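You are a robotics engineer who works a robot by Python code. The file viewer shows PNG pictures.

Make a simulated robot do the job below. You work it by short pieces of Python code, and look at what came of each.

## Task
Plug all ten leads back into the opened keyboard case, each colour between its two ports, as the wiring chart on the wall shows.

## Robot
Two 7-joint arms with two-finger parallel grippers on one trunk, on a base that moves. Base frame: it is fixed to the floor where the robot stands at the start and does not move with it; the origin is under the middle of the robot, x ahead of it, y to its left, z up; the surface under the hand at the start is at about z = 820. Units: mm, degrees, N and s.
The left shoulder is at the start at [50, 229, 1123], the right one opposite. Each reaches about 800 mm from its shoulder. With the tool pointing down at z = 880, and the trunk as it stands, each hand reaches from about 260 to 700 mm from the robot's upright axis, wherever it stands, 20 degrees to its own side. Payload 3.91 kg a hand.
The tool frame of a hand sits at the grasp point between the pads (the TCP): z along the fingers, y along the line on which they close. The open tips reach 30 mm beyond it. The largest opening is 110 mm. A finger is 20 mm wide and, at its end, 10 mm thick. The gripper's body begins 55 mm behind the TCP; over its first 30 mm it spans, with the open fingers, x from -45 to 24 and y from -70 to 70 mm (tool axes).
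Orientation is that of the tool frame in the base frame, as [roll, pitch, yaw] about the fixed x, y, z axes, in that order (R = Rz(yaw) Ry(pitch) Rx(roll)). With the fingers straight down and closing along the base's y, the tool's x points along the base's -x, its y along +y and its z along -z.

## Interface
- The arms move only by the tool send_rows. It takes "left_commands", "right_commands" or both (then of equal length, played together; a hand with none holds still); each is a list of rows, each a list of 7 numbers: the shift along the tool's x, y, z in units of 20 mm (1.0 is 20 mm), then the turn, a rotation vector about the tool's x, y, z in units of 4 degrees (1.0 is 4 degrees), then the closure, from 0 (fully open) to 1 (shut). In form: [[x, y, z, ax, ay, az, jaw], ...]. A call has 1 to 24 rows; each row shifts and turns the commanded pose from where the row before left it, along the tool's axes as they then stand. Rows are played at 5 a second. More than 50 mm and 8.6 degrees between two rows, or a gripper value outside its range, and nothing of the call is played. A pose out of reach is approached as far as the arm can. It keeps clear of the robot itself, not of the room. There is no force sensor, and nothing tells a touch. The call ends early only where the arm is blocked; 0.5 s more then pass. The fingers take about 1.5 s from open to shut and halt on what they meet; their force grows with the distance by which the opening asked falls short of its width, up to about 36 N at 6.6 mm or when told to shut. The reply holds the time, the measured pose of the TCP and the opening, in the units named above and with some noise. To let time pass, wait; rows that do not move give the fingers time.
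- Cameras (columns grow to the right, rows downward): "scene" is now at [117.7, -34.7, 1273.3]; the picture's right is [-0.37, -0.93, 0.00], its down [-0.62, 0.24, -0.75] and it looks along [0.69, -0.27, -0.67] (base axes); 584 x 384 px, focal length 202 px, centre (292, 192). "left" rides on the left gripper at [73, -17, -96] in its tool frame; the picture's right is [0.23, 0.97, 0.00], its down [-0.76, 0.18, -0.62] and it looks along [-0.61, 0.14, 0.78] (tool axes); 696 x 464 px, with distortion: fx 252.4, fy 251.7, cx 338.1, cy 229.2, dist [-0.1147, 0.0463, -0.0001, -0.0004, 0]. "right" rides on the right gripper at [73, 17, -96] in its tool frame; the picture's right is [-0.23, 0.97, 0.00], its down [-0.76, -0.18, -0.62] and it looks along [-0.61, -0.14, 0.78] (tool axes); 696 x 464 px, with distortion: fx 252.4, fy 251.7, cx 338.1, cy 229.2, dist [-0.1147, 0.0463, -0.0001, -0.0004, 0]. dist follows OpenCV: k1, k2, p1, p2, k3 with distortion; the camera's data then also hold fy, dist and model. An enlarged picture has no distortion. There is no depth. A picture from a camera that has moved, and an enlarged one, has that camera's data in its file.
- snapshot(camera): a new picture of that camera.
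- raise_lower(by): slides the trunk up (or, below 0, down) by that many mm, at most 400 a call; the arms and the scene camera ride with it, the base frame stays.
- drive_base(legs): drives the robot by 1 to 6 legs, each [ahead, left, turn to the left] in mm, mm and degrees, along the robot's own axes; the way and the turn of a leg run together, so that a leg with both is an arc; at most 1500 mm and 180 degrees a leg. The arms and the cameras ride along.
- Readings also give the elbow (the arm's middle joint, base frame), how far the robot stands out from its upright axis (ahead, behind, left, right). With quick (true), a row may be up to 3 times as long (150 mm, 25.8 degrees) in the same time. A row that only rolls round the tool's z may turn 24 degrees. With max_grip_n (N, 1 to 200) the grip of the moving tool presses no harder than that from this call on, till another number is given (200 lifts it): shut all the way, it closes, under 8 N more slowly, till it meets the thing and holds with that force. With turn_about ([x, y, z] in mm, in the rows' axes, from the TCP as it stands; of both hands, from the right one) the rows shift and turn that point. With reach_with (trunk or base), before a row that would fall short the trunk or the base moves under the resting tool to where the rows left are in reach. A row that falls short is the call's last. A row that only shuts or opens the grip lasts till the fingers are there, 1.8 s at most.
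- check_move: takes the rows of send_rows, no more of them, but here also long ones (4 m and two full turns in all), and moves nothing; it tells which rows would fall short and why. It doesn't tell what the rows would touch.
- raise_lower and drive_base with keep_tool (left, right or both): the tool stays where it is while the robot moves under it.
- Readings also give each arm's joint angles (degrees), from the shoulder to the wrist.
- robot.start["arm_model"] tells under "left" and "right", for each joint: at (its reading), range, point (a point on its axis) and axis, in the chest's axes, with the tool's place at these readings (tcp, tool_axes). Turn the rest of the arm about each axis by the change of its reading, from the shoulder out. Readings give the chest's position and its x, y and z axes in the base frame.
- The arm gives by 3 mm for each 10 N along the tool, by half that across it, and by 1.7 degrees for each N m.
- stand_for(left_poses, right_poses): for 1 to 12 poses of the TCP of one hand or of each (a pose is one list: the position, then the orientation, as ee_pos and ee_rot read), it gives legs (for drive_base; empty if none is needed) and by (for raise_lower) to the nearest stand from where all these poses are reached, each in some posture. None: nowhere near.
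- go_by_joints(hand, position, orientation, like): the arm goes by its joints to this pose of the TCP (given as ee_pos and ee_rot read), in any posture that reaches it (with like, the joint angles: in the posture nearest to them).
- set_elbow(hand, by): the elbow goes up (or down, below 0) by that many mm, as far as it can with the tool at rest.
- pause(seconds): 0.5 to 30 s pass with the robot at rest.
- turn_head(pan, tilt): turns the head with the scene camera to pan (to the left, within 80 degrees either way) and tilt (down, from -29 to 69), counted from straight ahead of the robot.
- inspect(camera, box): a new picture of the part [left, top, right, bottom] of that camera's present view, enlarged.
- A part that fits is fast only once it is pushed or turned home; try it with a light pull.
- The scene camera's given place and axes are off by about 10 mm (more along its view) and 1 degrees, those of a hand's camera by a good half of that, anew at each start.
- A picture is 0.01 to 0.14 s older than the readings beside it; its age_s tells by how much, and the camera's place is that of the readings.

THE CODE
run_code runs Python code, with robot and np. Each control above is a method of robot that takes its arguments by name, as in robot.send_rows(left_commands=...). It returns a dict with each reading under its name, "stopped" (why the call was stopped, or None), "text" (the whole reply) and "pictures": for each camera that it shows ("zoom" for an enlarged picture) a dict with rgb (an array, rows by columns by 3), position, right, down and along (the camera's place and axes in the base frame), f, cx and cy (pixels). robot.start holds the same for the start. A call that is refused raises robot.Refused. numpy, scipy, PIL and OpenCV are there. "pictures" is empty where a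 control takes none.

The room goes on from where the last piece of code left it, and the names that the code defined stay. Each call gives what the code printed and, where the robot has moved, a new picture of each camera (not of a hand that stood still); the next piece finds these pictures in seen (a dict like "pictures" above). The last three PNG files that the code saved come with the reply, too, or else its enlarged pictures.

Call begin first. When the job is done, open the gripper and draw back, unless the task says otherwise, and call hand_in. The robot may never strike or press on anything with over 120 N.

Request:
begin()

```text
The code runs in /workdir/runs/start0.
time_s: 0.0
left_ee_pos: [410.9, 70.8, 1086.5]
left_ee_rot: [-180.0, 0.0, -179.9]
left_grip_width: 109.9
left_joint angles: [111.5, 27.0, -88.1, 100.1, -68.9, 97.8, -105.1]
left_elbow: [313.6, 355.6, 1229.3]
right_ee_pos: [372.6, -188.7, 1067.9]
right_ee_rot: [-180.0, 0.0, 180.0]
right_grip_width: 110.0
right_joint angles: [94.3, 48.3, -68.0, 117.4, -75.1, 110.8, -107.6]
right_elbow: [270.5, -447.8, 1146.5]
trunk travel left (down, up): [-343.0, 160.0]
robot x, y, heading: [0.9, 1.2, -0.3]
stands out: [456.0, 295.0, 408.0, 515.0]
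chest position: [0.8, -0.1, 1122.7]
chest axes: [[1.0, 0.0, 0.0], [0.0, 1.0, 0.0], [0.0, 0.0, 1.0]]
head pan, tilt: [-21.4, 41.8]
at 0 s; pictures: scene, right, left
```

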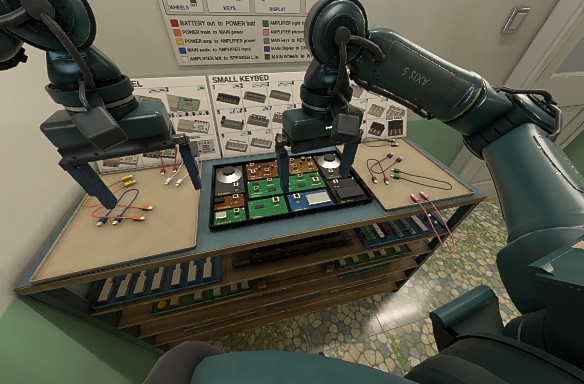

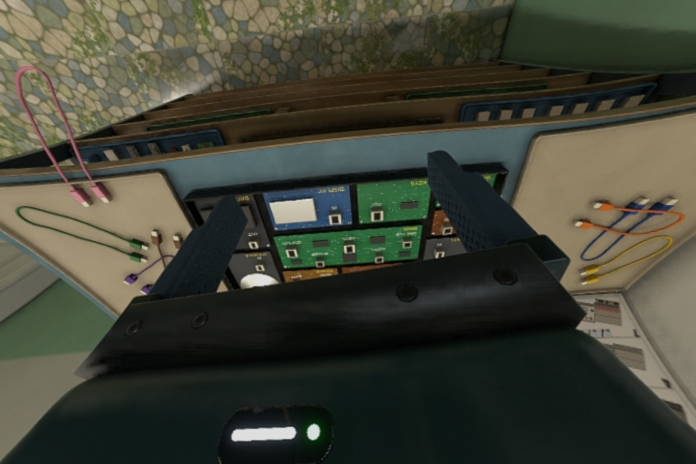

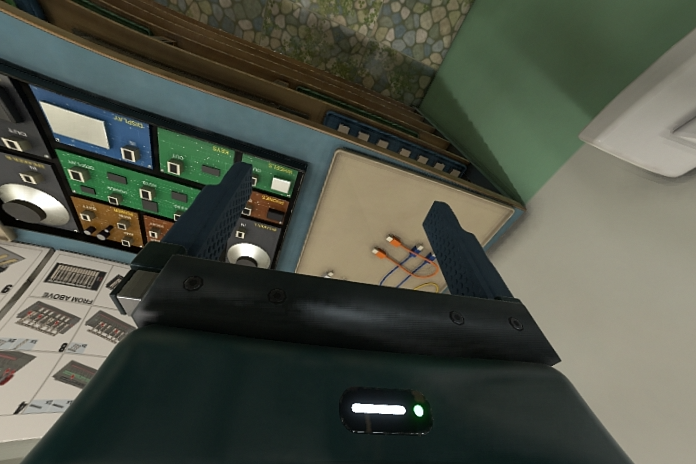

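```python
import json
def show(d,ind=0):
    for k,v in d.items():
        if k=='pictures':
            for c,p in v.items():
                print(c,{kk:(vv if kk!='rgb' else vv.shape) for kk,vv in p.items()})
        else: print(k,':',v)
show(robot.start)
r=robot.inspect(camera='scene',box=[150,0,340,75])
show(r)
r=robot.inspect(camera='scene',box=[195,140,385,240])
```

```text
stopped : None
text : time_s: 0.0
left_ee_pos: [410.9, 70.8, 1086.5]
left_ee_rot: [-180.0, 0.0, -179.9]
left_grip_width: 109.9
left_joint angles: [111.5, 27.0, -88.1, 100.1, -68.9, 97.8, -105.1]
left_elbow: [313.6, 355.6, 1229.3]
right_ee_pos: [372.6, -188.7, 1067.9]
right_ee_rot: [-180.0, 0.0, 180.0]
right_grip_width: 110.0
right_joint angles: [94.3, 48.3, -68.0, 117.4, -75.1, 110.8, -107.6]
right_elbow: [270.5, -447.8, 1146.5]
trunk travel left (down, up): [-343.0, 160.0]
robot x, y, heading: [0.9, 1.2, -0.3]
stands out: [456.0, 295.0, 408.0, 515.0]
chest position: [0.8, -0.1, 1122.7]
chest axes: [[1.0, 0.0, 0.0], [0.0, 1.0, 0.0], [0.0, 0.0, 1.0]]
head pan, tilt: [-21.4, 41.8]
time_s : 0.0
left_ee_pos : [410.9, 70.8, 1086.5]
left_ee_rot : [-180.0, 0.0, -179.9]
left_grip_width : 109.9
left_joint angles : [111.5, 27.0, -88.1, 100.1, -68.9, 97.8, -105.1]
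left_elbow : [313.6, 355.6, 1229.3]
right_ee_pos : [372.6, -188.7, 1067.9]
right_ee_rot : [-180.0, 0.0, 180.0]
right_grip_width : 110.0
right_joint angles : [94.3, 48.3, -68.0, 117.4, -75.1, 110.8, -107.6]
right_elbow : [270.5, -447.8, 1146.5]
trunk travel left (down, up) : [-343.0, 160.0]
robot x, y, heading : [0.9, 1.2, -0.3]
stands out : [456.0, 295.0, 408.0, 515.0]
chest position : [0.8, -0.1, 1122.7]
chest axes : [[1.0, 0.0, 0.0], [0.0, 1.0, 0.0], [0.0, 0.0, 1.0]]
head pan, tilt : [-21.4, 41.8]
scene {'position': array([ 117.7,  -34.7, 1273.3]), 'right': array([-0.3654, -0.9308,  0.    ]), 'down': array([-0.6205,  0.2436, -0.7454]), 'along': array([ 0.6938, -0.2724, -0.6666]), 'f': 202.5, 'cx': 292.0, 'cy': 192.0, 'age_s': 0.043, 'rgb': (384, 584, 3)}
right {'position': array([ 298.2, -171.7, 1165. ]), 'right': array([0.2276, 0.9738, 0.0012]), 'down': array([ 0.7611, -0.1786,  0.6236]), 'along': array([ 0.6073, -0.141 , -0.7818]), 'f': 252.4, 'cx': 338.1, 'cy': 229.2, 'fy': 251.7, 'dist': array([-1.147e-01,  4.630e-02, -1.000e-04, -4.000e-04,  0.000e+00]), 'model': 'radial', 'age_s': 0.02, 'rgb': (464, 696, 3)}
left {'position': array([ 337.4,   54. , 1182.8]), 'right': array([-2.293e-01,  9.734e-01,  6.000e-04]), 'down': array([0.7613, 0.179 , 0.6233]), 'along': array([ 0.6066,  0.1434, -0.782 ]), 'f': 252.4, 'cx': 338.1, 'cy': 229.2, 'fy': 251.7, 'dist': array([-1.147e-01,  4.630e-02, -1.000e-04, -4.000e-04,  0.000e+00]), 'model': 'radial', 'age_s': 0.033, 'rgb': (464, 696, 3)}
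arm_model : {'left': {'at': [111.51, 27.01, -88.13, 100.06, -68.94, 97.82, -105.07], 'range': [[-66.0, 170.0], [-23.0, 147.0], [-147.0, 147.0], [2.0, 144.0], [-164.0, 164.0], [-115.0, 115.0], [-172.0, 172.0]], 'point': [[50.0, 164.6, 0.0], [50.0, 229.0, 0.0], [127.1, 271.2, 30.4], [315.2, 352.0, 105.2], [357.8, 266.0, 125.5], [410.7, 70.9, 153.3], [410.7, 70.9, 98.3]], 'axis': [[0.0, -1.0, 0.0], [-0.3667, 0.0, 0.9304], [-0.8289, -0.4541, -0.3267], [0.3803, -0.0291, -0.9244], [-0.2591, 0.9561, -0.1367], [0.9652, 0.2616, 0.0001], [-0.0003, 0.0007, 1.0]], 'slides': [False, False, False, False, False, False, False], 'tcp': [410.7, 70.8, -36.7], 'tool_axes': [[-1.0, -0.0016, -0.0003], [-0.0016, 1.0, -0.0007], [0.0003, -0.0007, -1.0]]}, 'right': {'at': [94.26, 48.3, -67.97, 117.42, -75.14, 110.79, -107.58], 'range': [[-66.0, 170.0], [-23.0, 147.0], [-147.0, 147.0], [2.0, 144.0], [-164.0, 164.0], [-115.0, 115.0], [-172.0, 172.0]], 'point': [[50.0, -164.6, 0.0], [50.0, -229.0, 0.0], [111.7, -298.4, 4.6], [268.9, -448.1, 23.8], [313.9, -370.1, 62.7], [371.5, -188.3, 135.1], [371.5, -188.3, 80.1]], 'axis': [[0.0, -1.0, 0.0], [0.0742, 0.0, -0.9972], [0.6634, -0.7466, 0.0494], [-0.3481, -0.2495, 0.9036], [0.2825, 0.8912, 0.3549], [-0.9533, 0.3021, 0.0], [0.0, 0.0, -1.0]], 'slides': [False, False, False, False, False, False, False], 'tcp': [371.5, -188.3, -54.9], 'tool_axes': [[-1.0, 0.0002, 0.0], [0.0002, 1.0, 0.0], [0.0, 0.0, -1.0]]}}
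stopped : None
text : 3.07 times; it has an f, cx and cy of its own
3.07 times; it has an f, cx and cy of its own : 
zoom {'position': array([ 117.7,  -34.7, 1273.3]), 'right': array([-0.3654, -0.9308,  0.    ]), 'down': array([-0.6205,  0.2436, -0.7454]), 'along': array([ 0.6938, -0.2724, -0.6666]), 'f': 622.4, 'cx': 436.5, 'cy': 590.1, 'age_s': 0.043, 'rgb': (384, 584, 3)}
at 0 s; pictures: 002_zoom.png, 003_zoom.png
```

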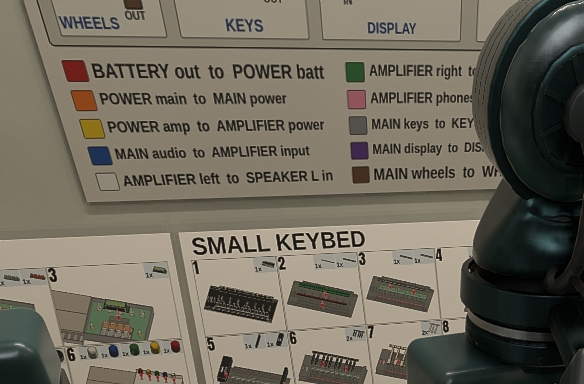

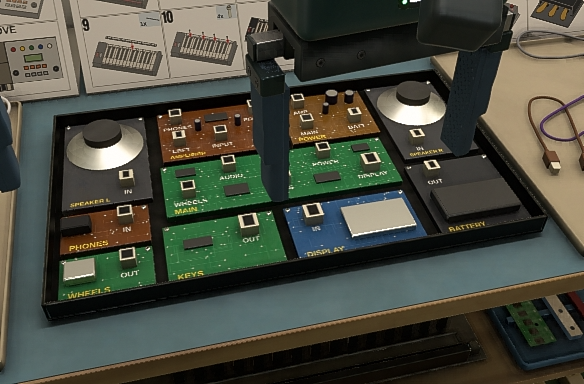

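```python
import time, cv2
from PIL import Image
from scipy.spatial.transform import Rotation as Rot
ST={}
def upd(r):
    for k,v in r.items():
        if k not in('pictures','text'): ST[k]=v
    return r
upd(robot.start)
def Rm(rpy): return Rot.from_euler('xyz',rpy,degrees=True).as_matrix()
def rpy(R): return Rot.from_matrix(R).as_euler('xyz',degrees=True)
def pose(h): return np.array(ST[h+'_ee_pos'],float),Rm(ST[h+'_ee_rot'])
JAW={'left':0.0,'right':0.0}
def save(img,name):
    Image.fromarray(np.asarray(img).astype(np.uint8)).save(name)
r=upd(robot.turn_head(pan=-15,tilt=5))
print(r['text'])
```

```text
time_s: 1.4
left_ee_pos: [410.9, 70.8, 1086.5]
left_ee_rot: [-180.0, 0.0, -179.9]
left_grip_width: 109.9
left_joint angles: [111.5, 27.0, -88.1, 100.1, -68.9, 97.8, -105.1]
left_elbow: [313.6, 355.6, 1229.3]
right_ee_pos: [372.6, -188.7, 1067.9]
right_ee_rot: [-180.0, 0.0, 180.0]
right_grip_width: 110.0
right_joint angles: [94.3, 48.3, -68.0, 117.4, -75.1, 110.8, -107.6]
right_elbow: [270.5, -447.8, 1146.5]
trunk travel left (down, up): [-343.0, 160.0]
robot x, y, heading: [0.9, 1.2, -0.3]
stands out: [456.0, 295.0, 408.0, 515.0]
chest position: [0.8, -0.1, 1122.7]
chest axes: [[1.0, 0.0, 0.0], [0.0, 1.0, 0.0], [0.0, 0.0, 1.0]]
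head pan, tilt: [-15.0, 5.1]
at 1 s; pictures: scene
```

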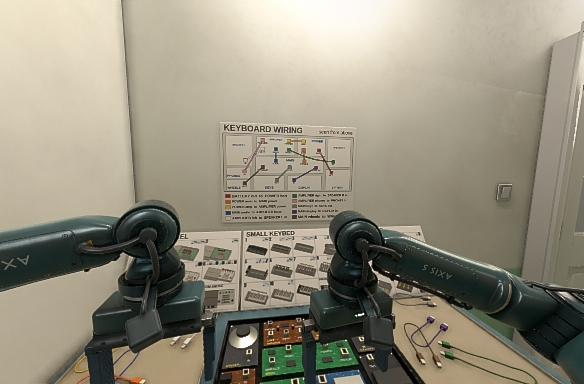

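```python
r=robot.inspect(camera='scene',box=[215,118,365,228])
save(cv2.resize(r['pictures']['zoom']['rgb'],None,fx=2,fy=2,interpolation=cv2.INTER_CUBIC),'a.png')
r=robot.inspect(camera='scene',box=[220,130,360,195])
save(cv2.resize(r['pictures']['zoom']['rgb'],None,fx=2,fy=2,interpolation=cv2.INTER_CUBIC),'b.png')
r=robot.inspect(camera='scene',box=[275,180,365,228])
save(cv2.resize(r['pictures']['zoom']['rgb'],None,fx=2,fy=2,interpolation=cv2.INTER_CUBIC),'c.png')
```

```text
at 1 s; pictures: a.png, b.png, c.png
```

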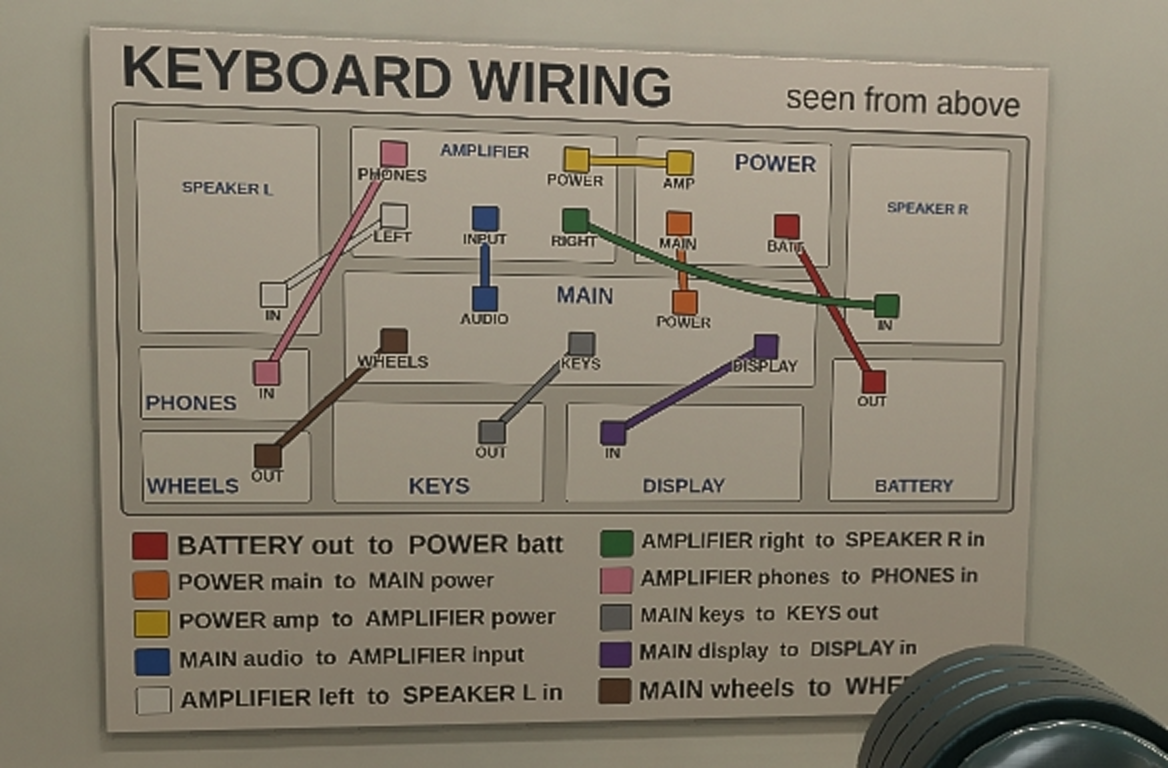

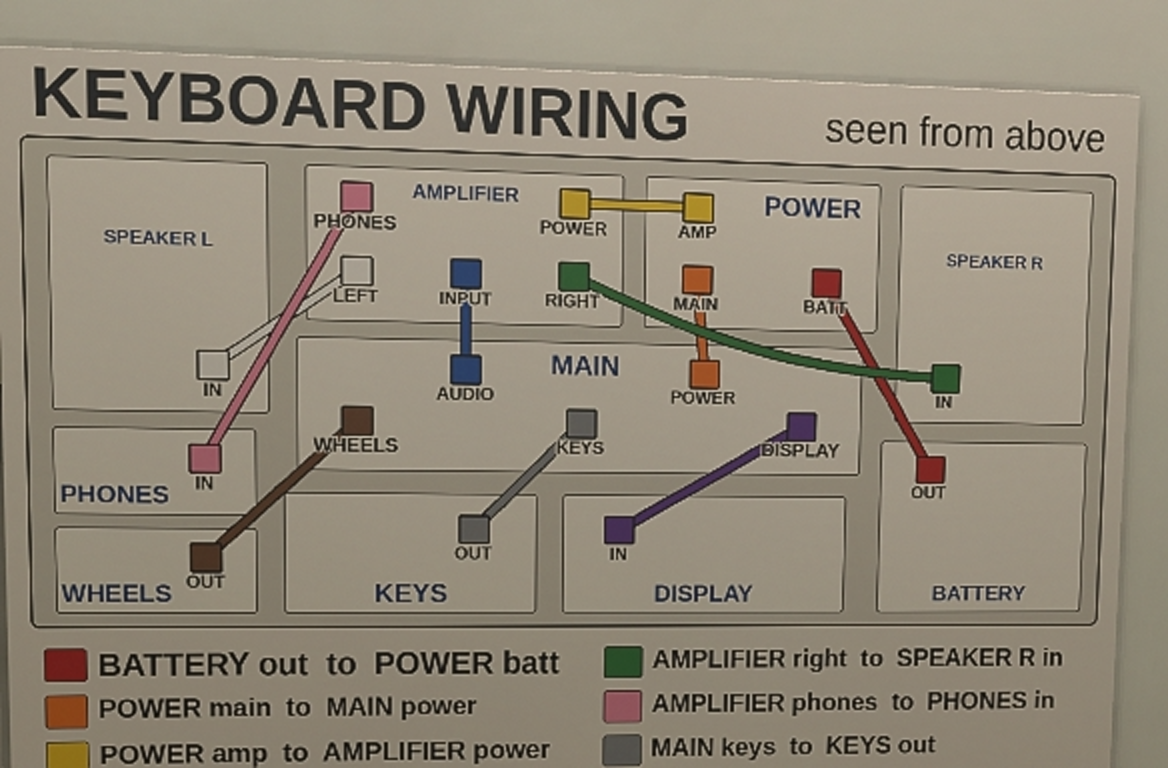

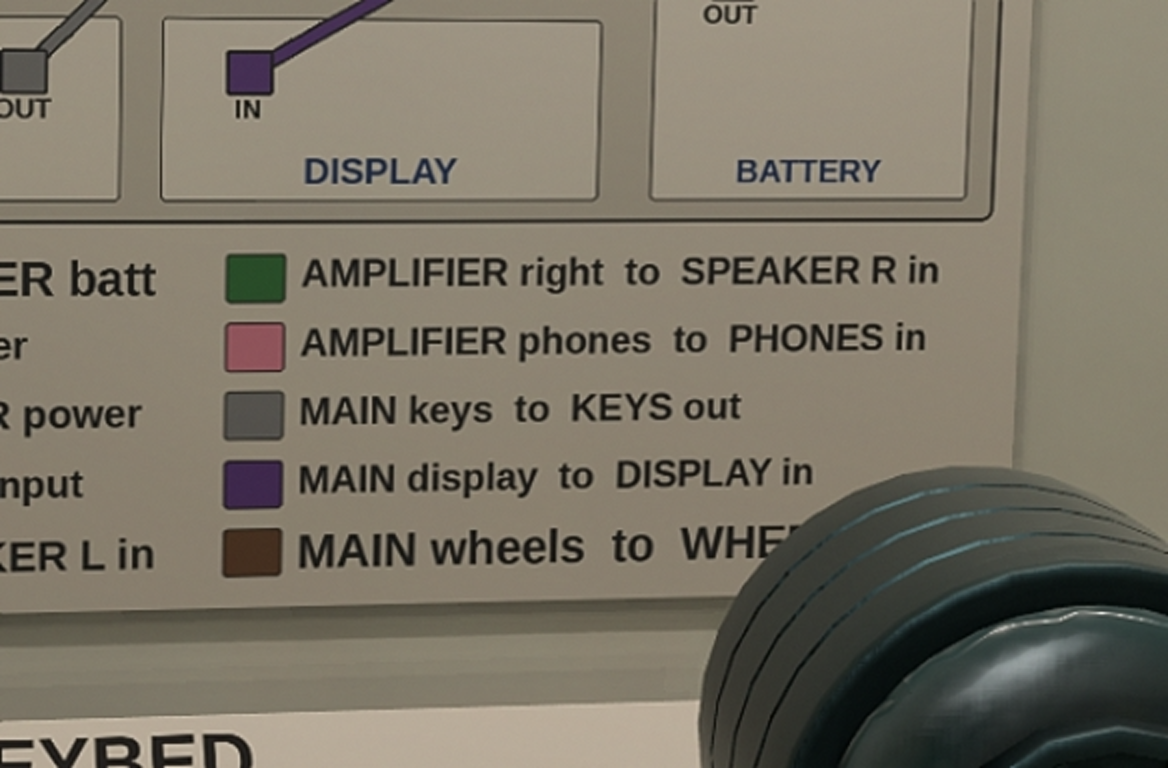

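```python
r=upd(robot.turn_head(pan=-21,tilt=42))
def zoom(cam,box,name,k=2):
    r=robot.inspect(camera=cam,box=box); p=r['pictures']['zoom']
    save(cv2.resize(p['rgb'],None,fx=k,fy=k,interpolation=cv2.INTER_CUBIC),name); return p
pa=zoom('scene',[60,130,220,240],'a.png')
pb=zoom('scene',[345,125,495,255],'b.png')
pc=zoom('right',[0,50,240,300],'c.png')
```

```text
at 3 s; pictures: scene, a.png, b.png, c.png
```

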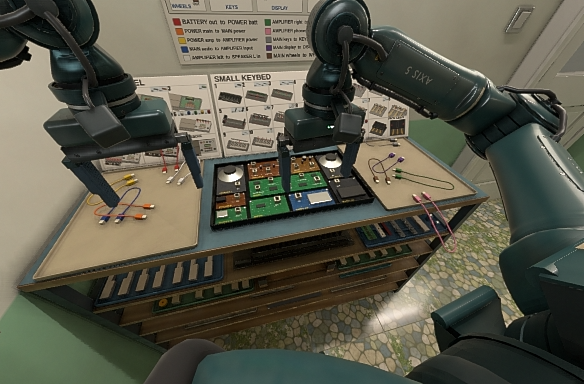

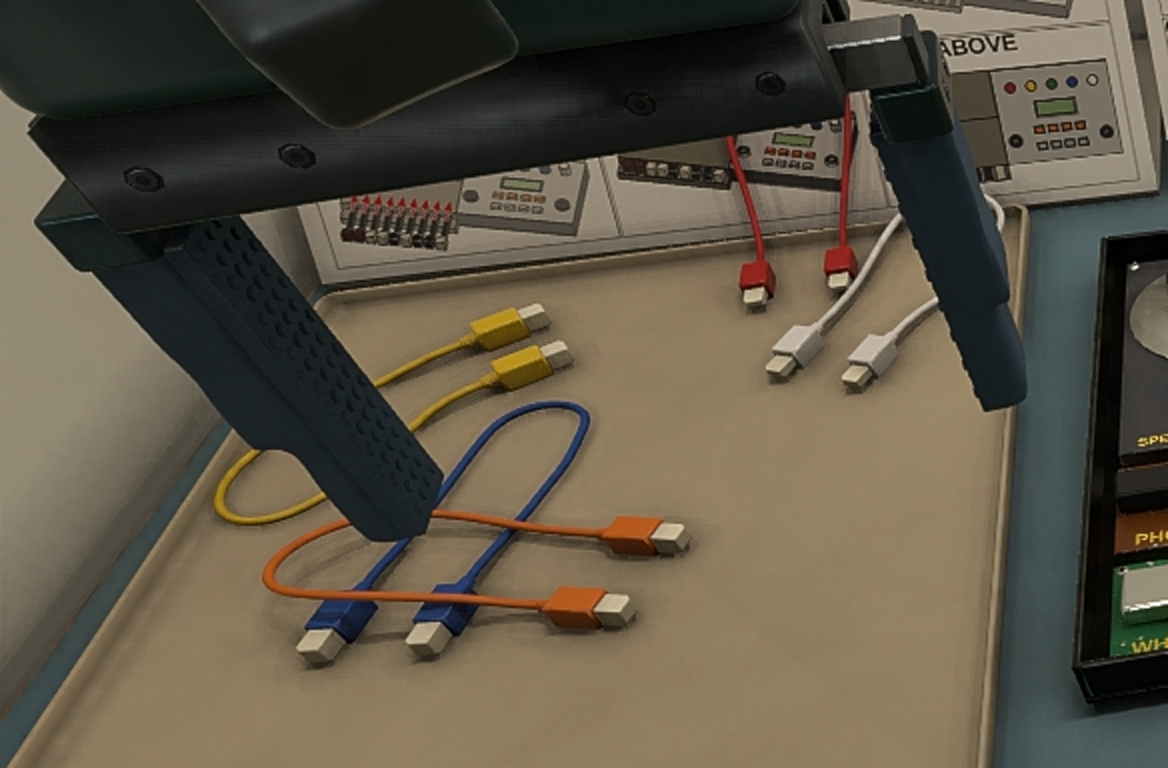

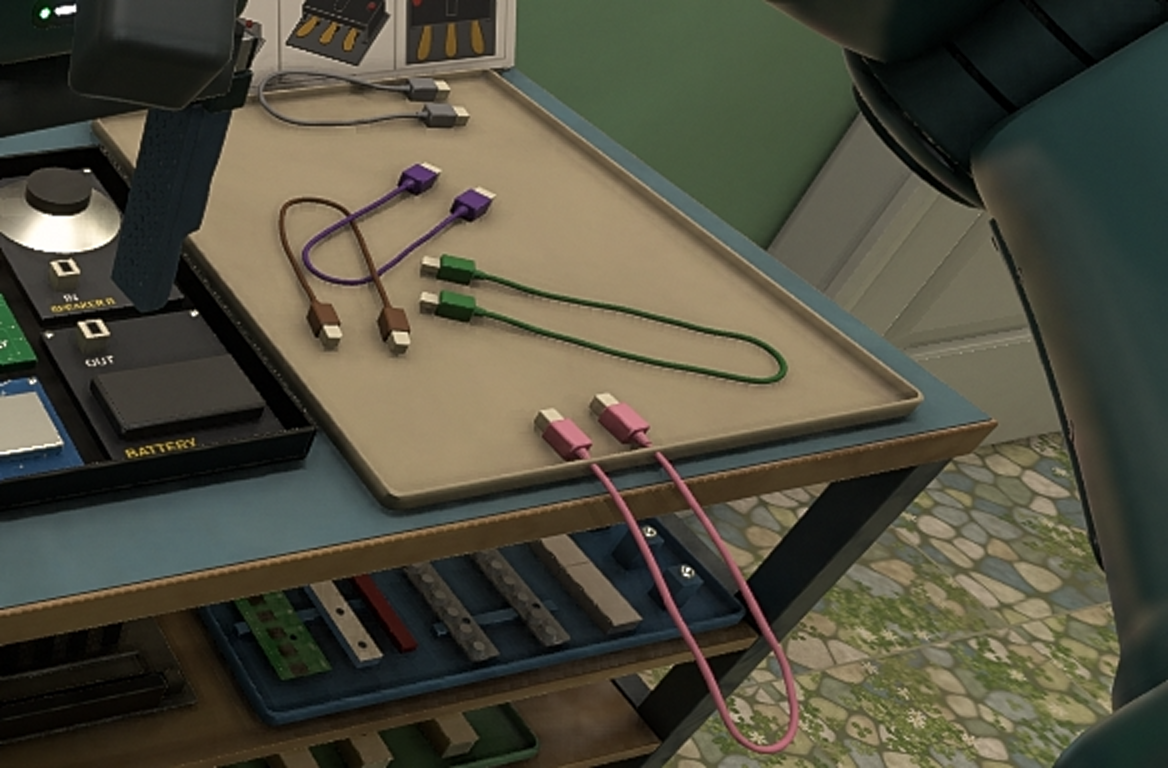

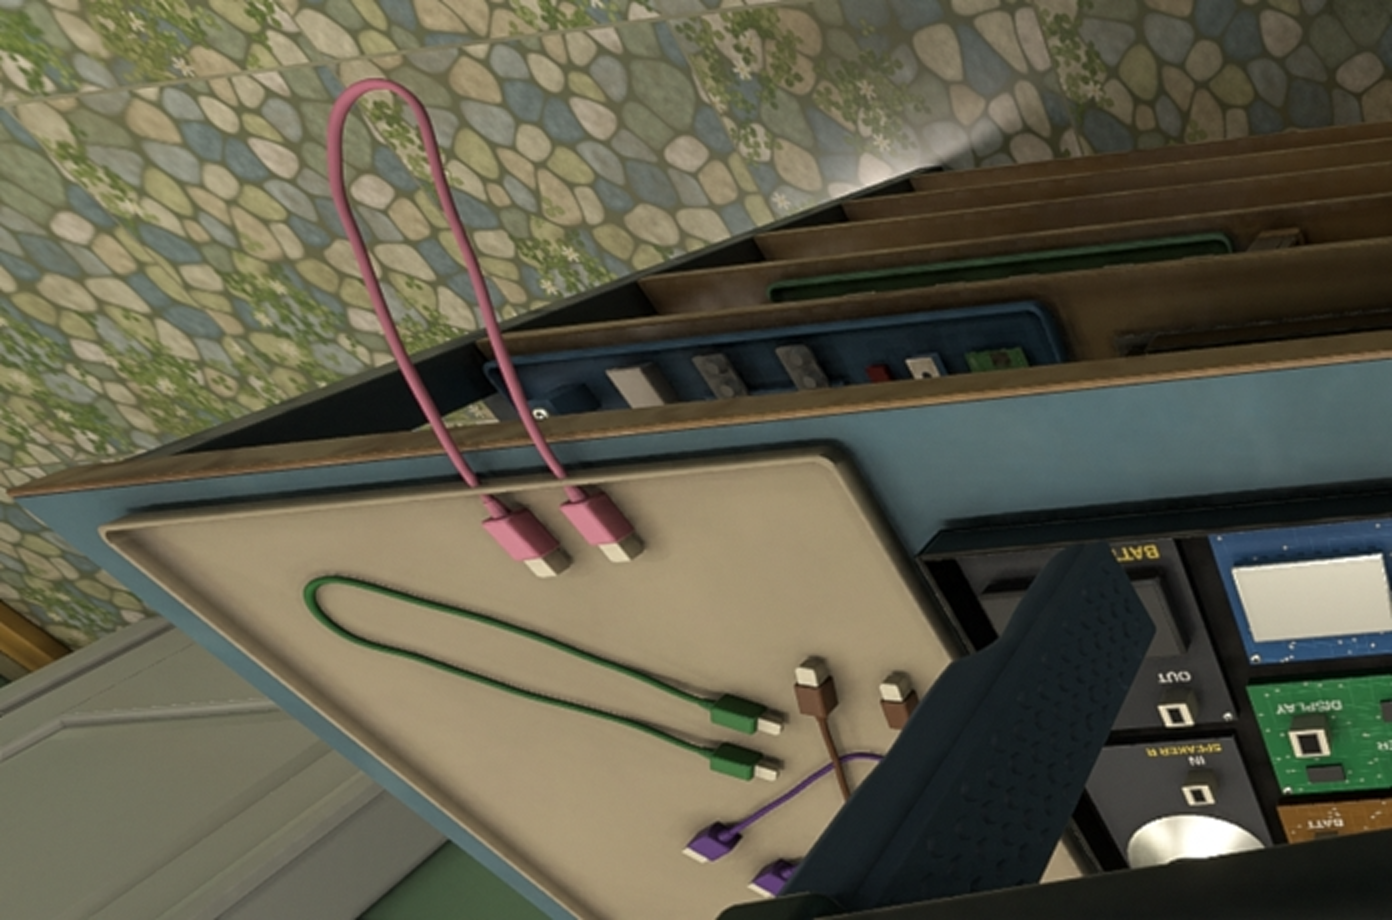

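```python
def ray(p,u,v):
    f=p['f']; fy=p.get('fy',f)
    x=(u-p['cx'])/f; y=(v-p['cy'])/fy
    if 'dist' in p and p['dist'] is not None:
        K=np.array([[f,0,p['cx']],[0,fy,p['cy']],[0,0,1]])
        x,y=cv2.undistortPoints(np.array([[[u,v]]],float),K,np.array(p['dist']))[0,0]
    d=np.array(p['along'])+x*np.array(p['right'])+y*np.array(p['down'])
    return np.array(p['position'],float),d/np.linalg.norm(d)
def hit(p,u,v,z):
    o,d=ray(p,u,v); return o+d*(z-o[2])/d[2]
def proj(p,P):
    P=np.atleast_2d(P)-np.array(p['position'])
    X=P@np.array(p['right']);Y=P@np.array(p['down']);Z=P@np.array(p['along'])
    x=X/Z;y=Y/Z
    if 'dist' in p and p['dist'] is not None:
        k1,k2,p1,p2,k3=p['dist'];r2=x*x+y*y;g=1+k1*r2+k2*r2*r2+k3*r2**3
        x,y=x*g+2*p1*x*y+p2*(r2+2*x*x),y*g+p1*(r2+2*y*y)+2*p2*x*y
    return np.c_[x*p['f']+p['cx'],y*p.get('fy',p['f'])+p['cy']]
np.set_printoptions(precision=2,suppress=True,linewidth=160)
s=robot.start['pictures']['scene']
for n,(u,v) in dict(tFL=(14,290),tFR=(488,196),tBR=(408,138),cFL=(211,229),cFR=(373,202),cBR=(338,152),cBL=(214,167),trayL_FL=(30,279),trayL_FR=(196,247),trayL_BR=(197,162)).items():
    print(n,hit(s,u,v,820))
for n,(u,v) in dict(o1=(635,535),o2=(575,607),b1=(340,615),b2=(445,608),y1=(500,328),y2=(520,368),r1=(757,277),r2=(840,262),w1=(797,345),w2=(873,353),oloop=(268,578),yloop=(218,500),bloop=(565,405)).items():
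    print(n,hit(pa,u/2,v/2,828))
for n,(u,v) in dict(g1=(420,90),g2=(440,115),gl=(262,90),p1=(418,178),p2=(472,203),br1=(323,318),br2=(394,322),gr1=(458,268),gr2=(458,305),grl=(785,368),pk1=(567,440),pk2=(625,422),pkl=(770,748)).items():
    print(n,hit(pb,u/2,v/2,828))
```

```text
tFL [512.67 460.96 820.  ]
tFR [ 335.84 -812.14  820.  ]
tBR [ 747.47 -878.23  820.  ]
cFL [527.97  46.85 820.  ]
cFR [ 450.87 -442.43  820.  ]
cBR [ 757.78 -499.    820.  ]
cBL [836.54   9.52 820.  ]
trayL_FL [531.1  441.43 820.  ]
trayL_FR [482.04  87.89 820.  ]
trayL_BR [897.81  69.77 820.  ]
o1 [675.02 223.57 828.  ]
o2 [637.57 241.08 828.  ]
b1 [667.33 330.68 828.  ]
b2 [656.22 291.2  828.  ]
y1 [864.95 308.42 828.  ]
y2 [824.25 292.57 828.  ]
r1 [866.76 188.83 828.  ]
r2 [865.89 147.78 828.  ]
w1 [795.05 165.4  828.  ]
w2 [774.32 129.4  828.  ]
oloop [702.33 364.84 828.  ]
yloop [766.16 400.57 828.  ]
bloop [784.37 266.92 828.  ]
g1 [ 746.08 -767.89  828.  ]
g2 [ 709.2  -754.37  828.  ]
gl [ 790.07 -653.3   828.  ]
p1 [ 643.88 -676.66  828.  ]
p2 [ 605.3  -688.57  828.  ]
br1 [ 538.13 -513.27  828.  ]
br2 [ 519.76 -550.36  828.  ]
gr1 [ 549.45 -625.63  828.  ]
gr2 [ 519.21 -598.03  828.  ]
grl [ 405.73 -729.81  828.  ]
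pk1 [ 404.95 -567.15  828.  ]
pk2 [ 404.45 -607.6   828.  ]
pkl [ 231.95 -500.67  828.  ]
at 3 s; pictures: none, as the robot has not moved
```

```python
def mkrows(p0,R0,wps,jaw0,vs=30.,ws=6.):
    # wps: list of (p,R,jaw or None,[n])
    rows=[];p=p0.copy();R=R0.copy();j=jaw0
    for w in wps:
        p1,R1,j1=np.array(w[0],float),w[1],w[2]
        if j1 is None:j1=j
        rv=Rot.from_matrix(R.T@R1).as_rotvec()
        n=max(1,int(np.ceil(np.linalg.norm(p1-p)/vs)),int(np.ceil(np.degrees(np.linalg.norm(rv))/ws)))
        if len(w)>3:n=max(n,w[3])
        dp=(p1-p)/n;dR=Rot.from_rotvec(rv/n).as_matrix()
        for i in range(n):
            rows.append([*(R.T@dp/20),*(np.degrees(rv/n)/4),float(j1)])
            p=p+dp;R=R@dR
        j=j1
    return [[float(x) for x in r] for r in rows]
LAST={}
def send(h,rows,**kw):
    r=None
    for i in range(0,len(rows),24):
        r=upd(robot.send_rows(**{h+'_commands':rows[i:i+24]},**kw))
        JAW[h]=rows[i:i+24][-1][6]
        LAST.update(r['pictures'])
        if r['stopped']:
            print('STOPPED',r['stopped']);break
    return r
def go(h,p,R=None,jaw=None,vs=30.,ws=6.,verbose=True,**kw):
    p0,R0=pose(h)
    if R is None:R=R0
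    r=send(h,mkrows(p0,R0,[(p,R,jaw)],JAW[h],vs,ws),**kw)
    p1,R1=pose(h)
    if verbose:print(h,p1,ST[h+'_ee_rot'],'err',p1-np.array(p),'%.2f'%np.degrees(Rot.from_matrix(R.T@R1).magnitude()),'w',ST[h+'_grip_width'],'q',ST[h+'_joint angles'])
    return r
def Rz(a):return Rot.from_euler('z',a,degrees=True).as_matrix()
def Ry(a):return Rot.from_euler('y',a,degrees=True).as_matrix()
def Rx(a):return Rot.from_euler('x',a,degrees=True).as_matrix()
RD=np.diag([-1.,1,-1])
r=go('right',[570,-220,1000],Rz(-8)@RD)
print(r['text'])
```

```text
right [ 568.7 -220.5  999.6] [180.0, -0.2, 172.3] err [-1.3 -0.5 -0.4] 0.36 w 110.0 q [96.4, 33.2, -87.8, 69.6, -86.8, 97.3, -135.6]
time_s: 4.8
left_ee_pos: [411.1, 70.8, 1086.6]
left_ee_rot: [-180.0, 0.0, -179.9]
left_grip_width: 109.9
left_joint angles: [111.8, 26.9, -87.9, 99.7, -68.6, 98.2, -105.2]
left_elbow: [315.2, 351.2, 1225.6]
right_ee_pos: [568.7, -220.5, 999.6]
right_ee_rot: [180.0, -0.2, 172.3]
right_grip_width: 110.0
right_joint angles: [96.4, 33.2, -87.8, 69.6, -86.8, 97.3, -135.6]
right_elbow: [317.1, -383.1, 1149.7]
right joints allow a turn about the tool's z of: [310.0, -30.0]
trunk travel left (down, up): [-343.0, 160.0]
robot x, y, heading: [0.9, 1.2, -0.3]
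stands out: [617.0, 295.0, 408.0, 445.0]
chest position: [-0.1, 0.3, 1120.1]
chest axes: [[1.0, 0.0, -0.0002], [0.0, 1.0, -0.0001], [0.0002, 0.0001, 1.0]]
head pan, tilt: [-21.0, 42.0]
at 5 s; pictures: scene, right
```

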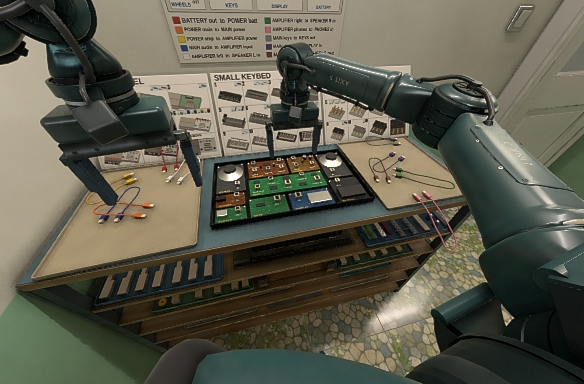

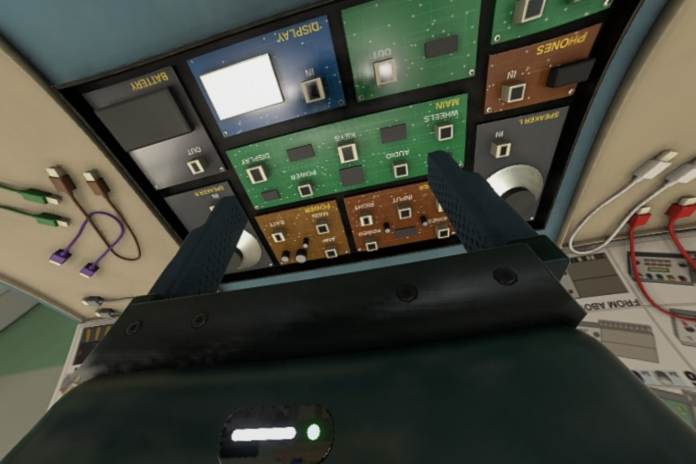

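```python
pa=zoom('right',[290,40,410,120],'a.png',1.5)
pb=zoom('right',[235,125,415,245],'b.png',1.5)
pc=zoom('right',[0,150,150,290],'c.png',1.5)
```

```text
at 5 s; pictures: a.png, b.png, c.png
```

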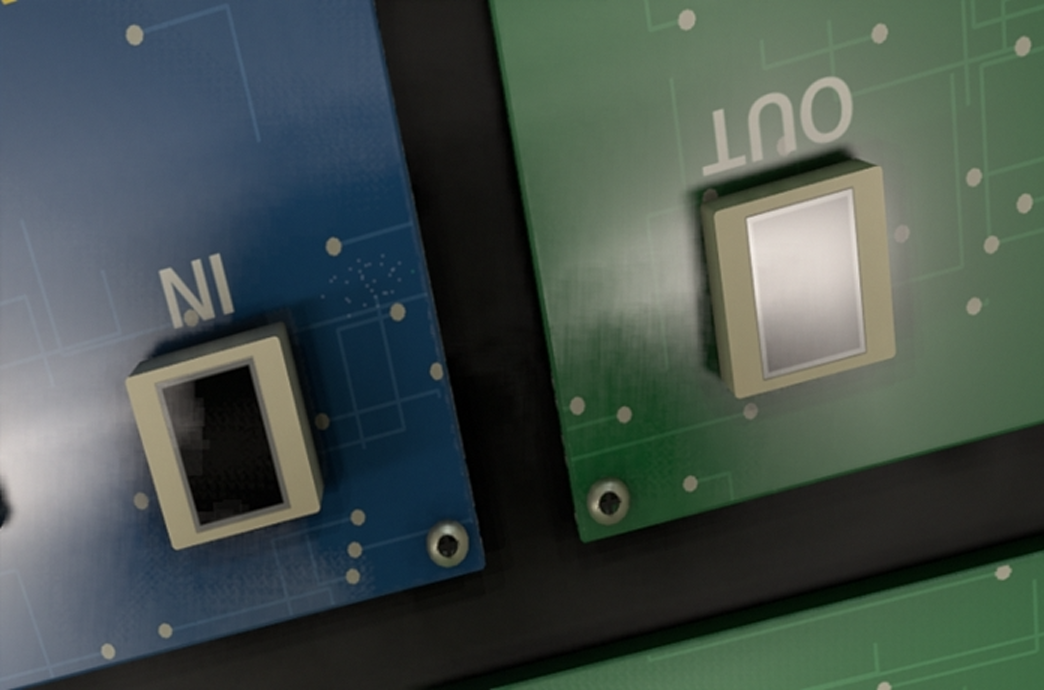

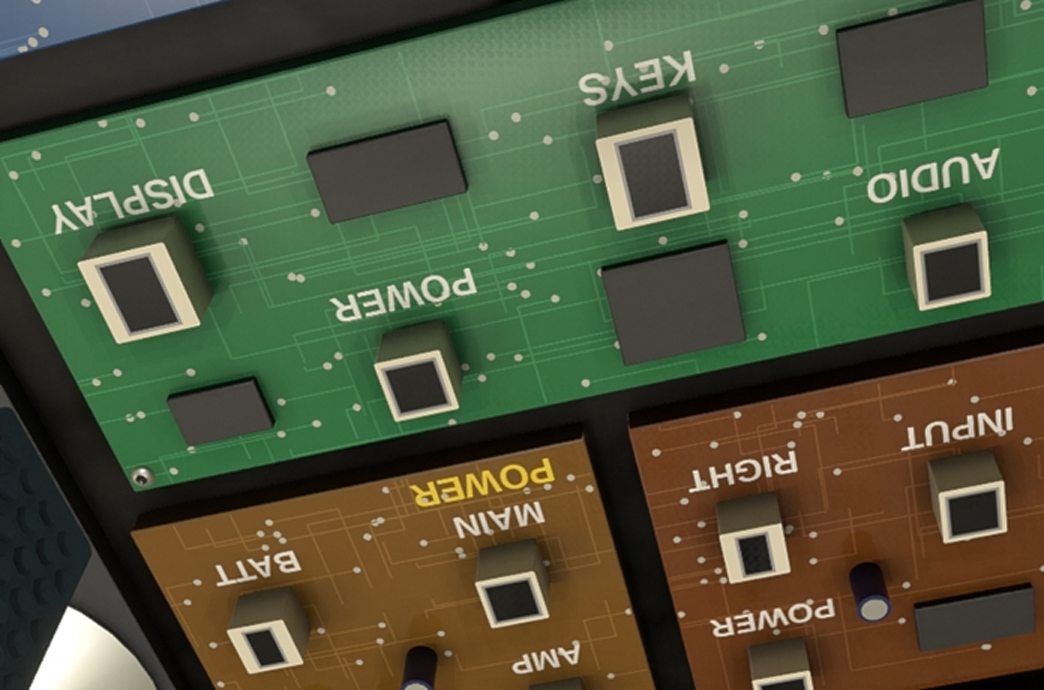

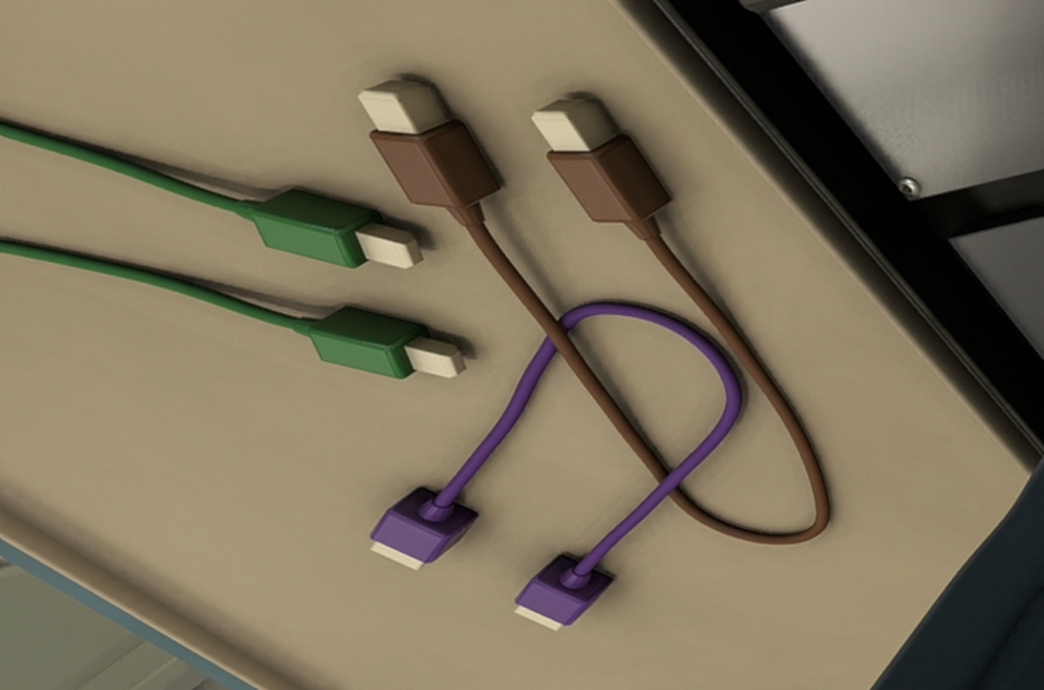

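```python
t0=time.time()
L=[]
for i in range(6):
    r=upd(robot.pause(seconds=0.5)); L.append(r['right_ee_pos']+r['right_ee_rot'])
print(np.array(L)); print(time.time()-t0)
t0=time.time()
for i in range(3):
    r=robot.inspect(camera='right',box=[170,0,518,232]); p=r['pictures']['zoom']
    print({k:v for k,v in p.items() if k!='rgb'})
print(time.time()-t0)
print(r.keys())
P,R=pose('right')
print(R.T@(p['position']-P),R.T@p['right'],R.T@p['down'],R.T@p['along'])
r=robot.snapshot(camera='right');print(r.keys(), r['text'])
print(robot.check_move(right_commands=mkrows(P,R,[([640,-220,990],Rz(-8)@Ry(15)@RD,0)],0))['text'])
```

```text
[[ 568.2 -221.   999.9 -180.    -0.1  172.1]
 [ 568.2 -221.  1000.1 -180.    -0.1  172.1]
 [ 568.3 -221.2  999.6 -180.    -0.1  172.1]
 [ 568.3 -221.1  999.5 -180.    -0.1  172.1]
 [ 568.3 -221.1  999.5 -180.    -0.1  172.1]
 [ 568.3 -221.1  999.5 -180.    -0.1  172.1]]
2.4554450511932373
{'position': array([ 497. , -193.9, 1095.8]), 'right': array([ 0.36,  0.93, -0.  ]), 'down': array([ 0.73, -0.28,  0.62]), 'along': array([ 0.58, -0.22, -0.78]), 'f': 465.0, 'cx': 336.0, 'cy': 454.2, 'age_s': 0.028}
{'position': array([ 497. , -193.9, 1095.8]), 'right': array([ 0.36,  0.93, -0.  ]), 'down': array([ 0.73, -0.28,  0.62]), 'along': array([ 0.58, -0.22, -0.78]), 'f': 465.0, 'cx': 336.0, 'cy': 454.2, 'age_s': 0.028}
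{'position': array([ 497. , -193.9, 1095.8]), 'right': array([ 0.36,  0.93, -0.  ]), 'down': array([ 0.73, -0.28,  0.62]), 'along': array([ 0.58, -0.22, -0.78]), 'f': 465.0, 'cx': 336.0, 'cy': 454.2, 'age_s': 0.028}
2.8949475288391113
dict_keys(['stopped', 'text', '1.84 times; it has an f, cx and cy of its own', 'pictures'])
[ 74.53  17.14 -96.17] [-0.23  0.97 -0.  ] [-0.76 -0.18 -0.62] [-0.61 -0.14  0.78]
dict_keys(['stopped', 'text', 'taken', 'pictures']) taken
right hand would fall short: row 3 (row 3: the arm is stretched; short by 19.0 mm and 4.0 degrees; no clear posture reaches the last pose from here; it does with the base 100.0 mm ahead and 0.0 to the left; it does with the tool turned by [17.0, -24.0, -5.0] degrees about the base axes; with reach_with the robot looks for a place from which the rows are in reach)
at 8 s; pictures: scene, 025_zoom.png, 026_zoom.png, 027_zoom.png
```

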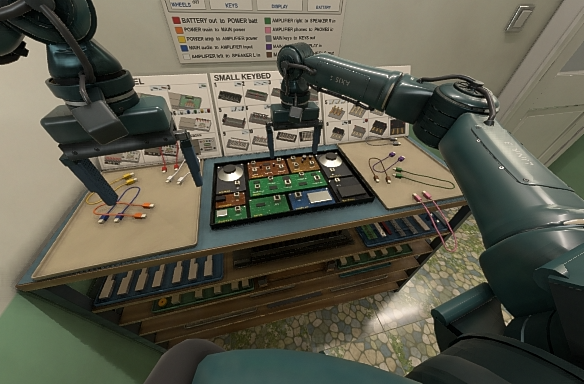

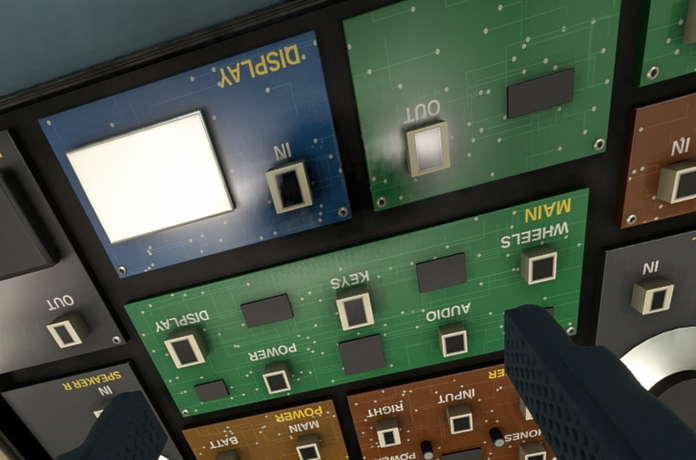

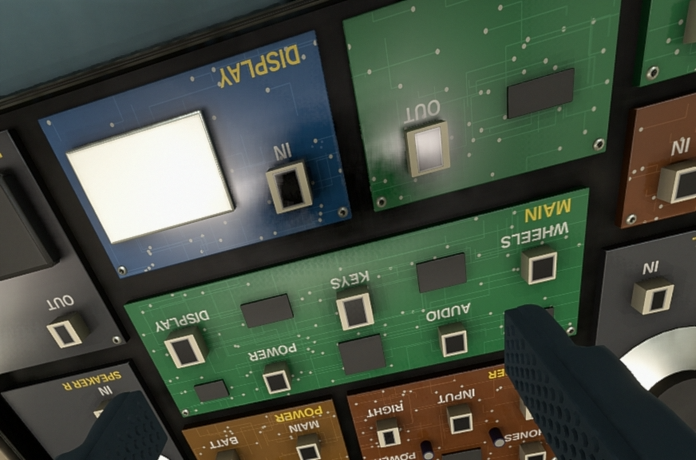

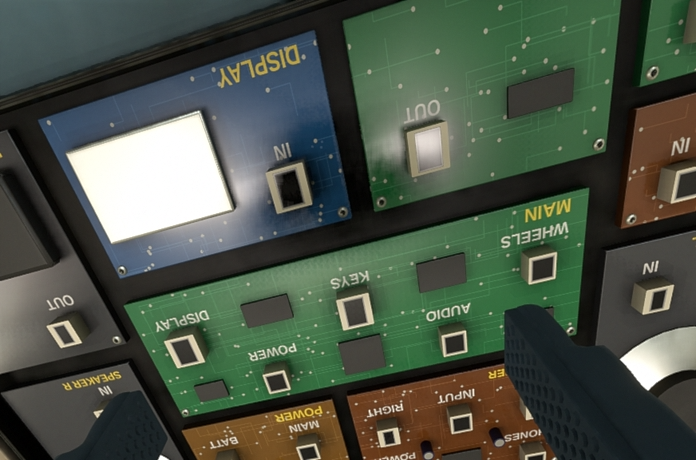

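```python
r=upd(robot.drive_base(legs=[[60,-143,0],[0,0,-7.7]])); print(r['text'])
r=upd(robot.turn_head(pan=0,tilt=50))
```

```text
time_s: 10.5
left_ee_pos: [477.1, -128.8, 1086.9]
left_ee_rot: [-179.9, 0.0, 172.6]
left_grip_width: 109.9
left_joint angles: [111.8, 26.9, -87.9, 99.7, -68.6, 98.2, -105.2]
left_elbow: [420.7, 162.0, 1228.7]
right_ee_pos: [595.2, -437.1, 999.6]
right_ee_rot: [180.0, -0.1, 164.7]
right_grip_width: 110.0
right_joint angles: [96.5, 33.5, -87.8, 70.0, -86.9, 97.2, -135.4]
right_elbow: [325.0, -567.7, 1150.9]
trunk travel left (down, up): [-340.0, 163.0]
robot x, y, heading: [61.5, -143.6, -7.4]
stands out: [616.0, 295.0, 408.0, 446.0]
chest position: [60.3, -145.3, 1120.9]
chest axes: [[0.9914, -0.1305, -0.0001], [0.1305, 0.9914, -0.0005], [0.0001, 0.0005, 1.0]]
head pan, tilt: [-21.0, 42.0]
at 12 s; pictures: scene, right, left
```

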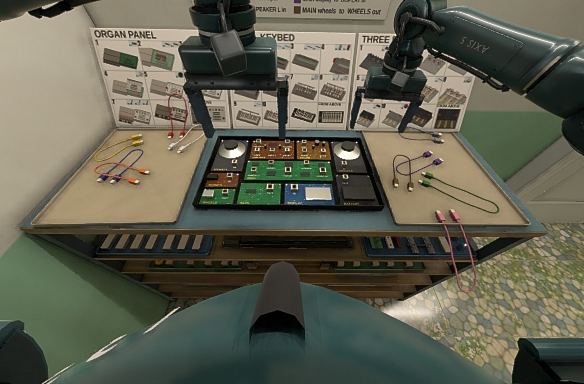

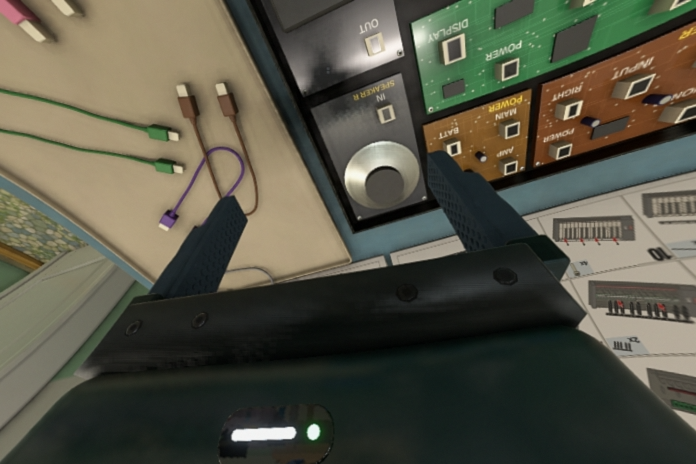

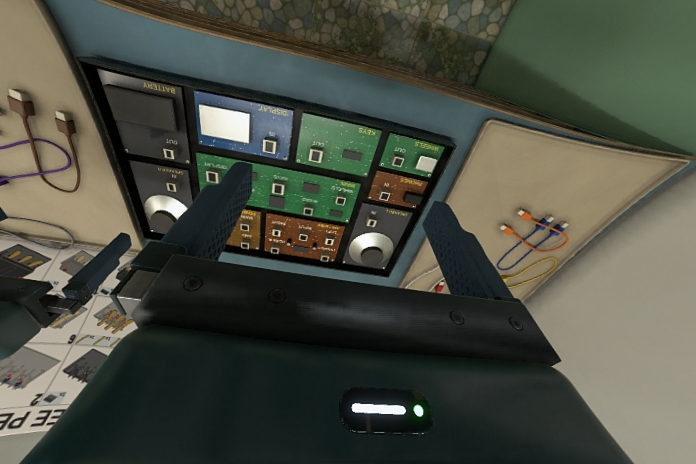

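```python
import pickle
YB=-7.6; OB=np.array([640.,-225,0])
def B(x,y,z): return OB+Rz(YB)@np.array([x,y,z],float)
def toB(P): return (np.asarray(P)-OB)@Rz(YB)
CAMN={'right':(np.array([73.,17,-96]),np.array([[-0.23,0.97,0],[-0.76,-0.18,-0.62],[-0.61,-0.14,0.78]]).T),
      'left':(np.array([73.,-17,-96]),np.array([[0.23,0.97,0],[-0.76,0.18,-0.62],[-0.61,0.14,0.78]]).T)}
def lookpos(h,T,R,dist,pix=(338,120)):
    c,Rc=CAMN[h]
    d=Rc@np.array([(pix[0]-338)/252,(pix[1]-229)/252,1]);d/=np.linalg.norm(d)
    return np.asarray(T)-R@(c+d*dist)
def shot(h,box):
    r=robot.inspect(camera=h,box=[int(round(b)) for b in box]);p=dict(r['pictures']['zoom'])
    p['tcp']=pose(h);p['h']=h
    return p
def reach(h,p,R):
    p0,R0=pose(h)
    rows=mkrows(p0,R0,[(p,R,None)],JAW[h],60,12)
    t=robot.check_move(**{h+'_commands':rows[:24]})['text']
    return t
go('left',B(-130,330,1080),Rz(YB)@RD)
VIEWS={'right':[],'left':[]}
specs=[(0,0,0,(0,0),260),(0,12,0,(0,0),230),(0,-20,0,(0,0),260),(30,0,0,(0,0),240),(-25,0,0,(0,-30),240),(0,0,20,(0,0),240),(0,0,-20,(0,0),240),(60,0,0,(0,0),250),(15,-35,0,(20,0),250),(0,5,0,(-20,-80),200),(10,5,0,(0,70),200)]
for yaw,pit,rol,(tx,ty),d in specs:
    R=Rz(YB+yaw)@Ry(pit)@Rx(rol)@RD
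    p=lookpos('right',B(tx,ty,835),R,d)
    print(yaw,pit,rol,p,reach('right',p,R)[:150])
```

```text
left [ 554.7  120.  1079.2] [-179.8, 0.0, 172.6] err [-0.09  0.71 -0.8 ] 0.28 w 109.9 q [109.3, 59.4, -89.2, 94.7, -78.4, 106.4, -142.9]
0 0 0 [ 645.39 -227.87  989.71] every row is in reach
0 12 0 [ 678.49 -234.02  955.23] right hand would fall short: row 3, 4 (row 3: the arm is stretched; short by 4.0 mm and 0.0 degrees; no clear posture reaches the last pose from here;
0 -20 0 [ 592.6  -220.83  982.33] every row is in reach
30 0 0 [ 651.33 -223.88  970.42] every row is in reach
-25 0 0 [ 643.45 -263.37  970.42] every row is in reach
0 0 20 [ 644.27 -275.41  961.13] every row is in reach
0 0 -20 [ 656.52 -183.59  963.38] right hand would fall short: row 5 (row 5: joint 2 at its end (1 is at the shoulder); short by 44.0 mm and 3.0 degrees; no clear posture reaches the l
60 0 0 [ 647.22 -220.07  980.06] right hand would fall short: row 5, 6 (row 5: joint 7 at its end (1 is at the shoulder); short by 39.0 mm and 12.0 degrees; another posture of the arm
15 -35 0 [ 584.41 -240.17  958.6 ] every row is in reach
0 5 0 [ 638.21 -311.09  929.63] every row is in reach
10 5 0 [ 679.08 -159.94  929.63] right hand would fall short: row 5, 6 (row 5: the arm is stretched; short by 21.0 mm and 1.0 degrees; no clear posture reaches the last pose from here
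at 14 s; pictures: scene, left
```

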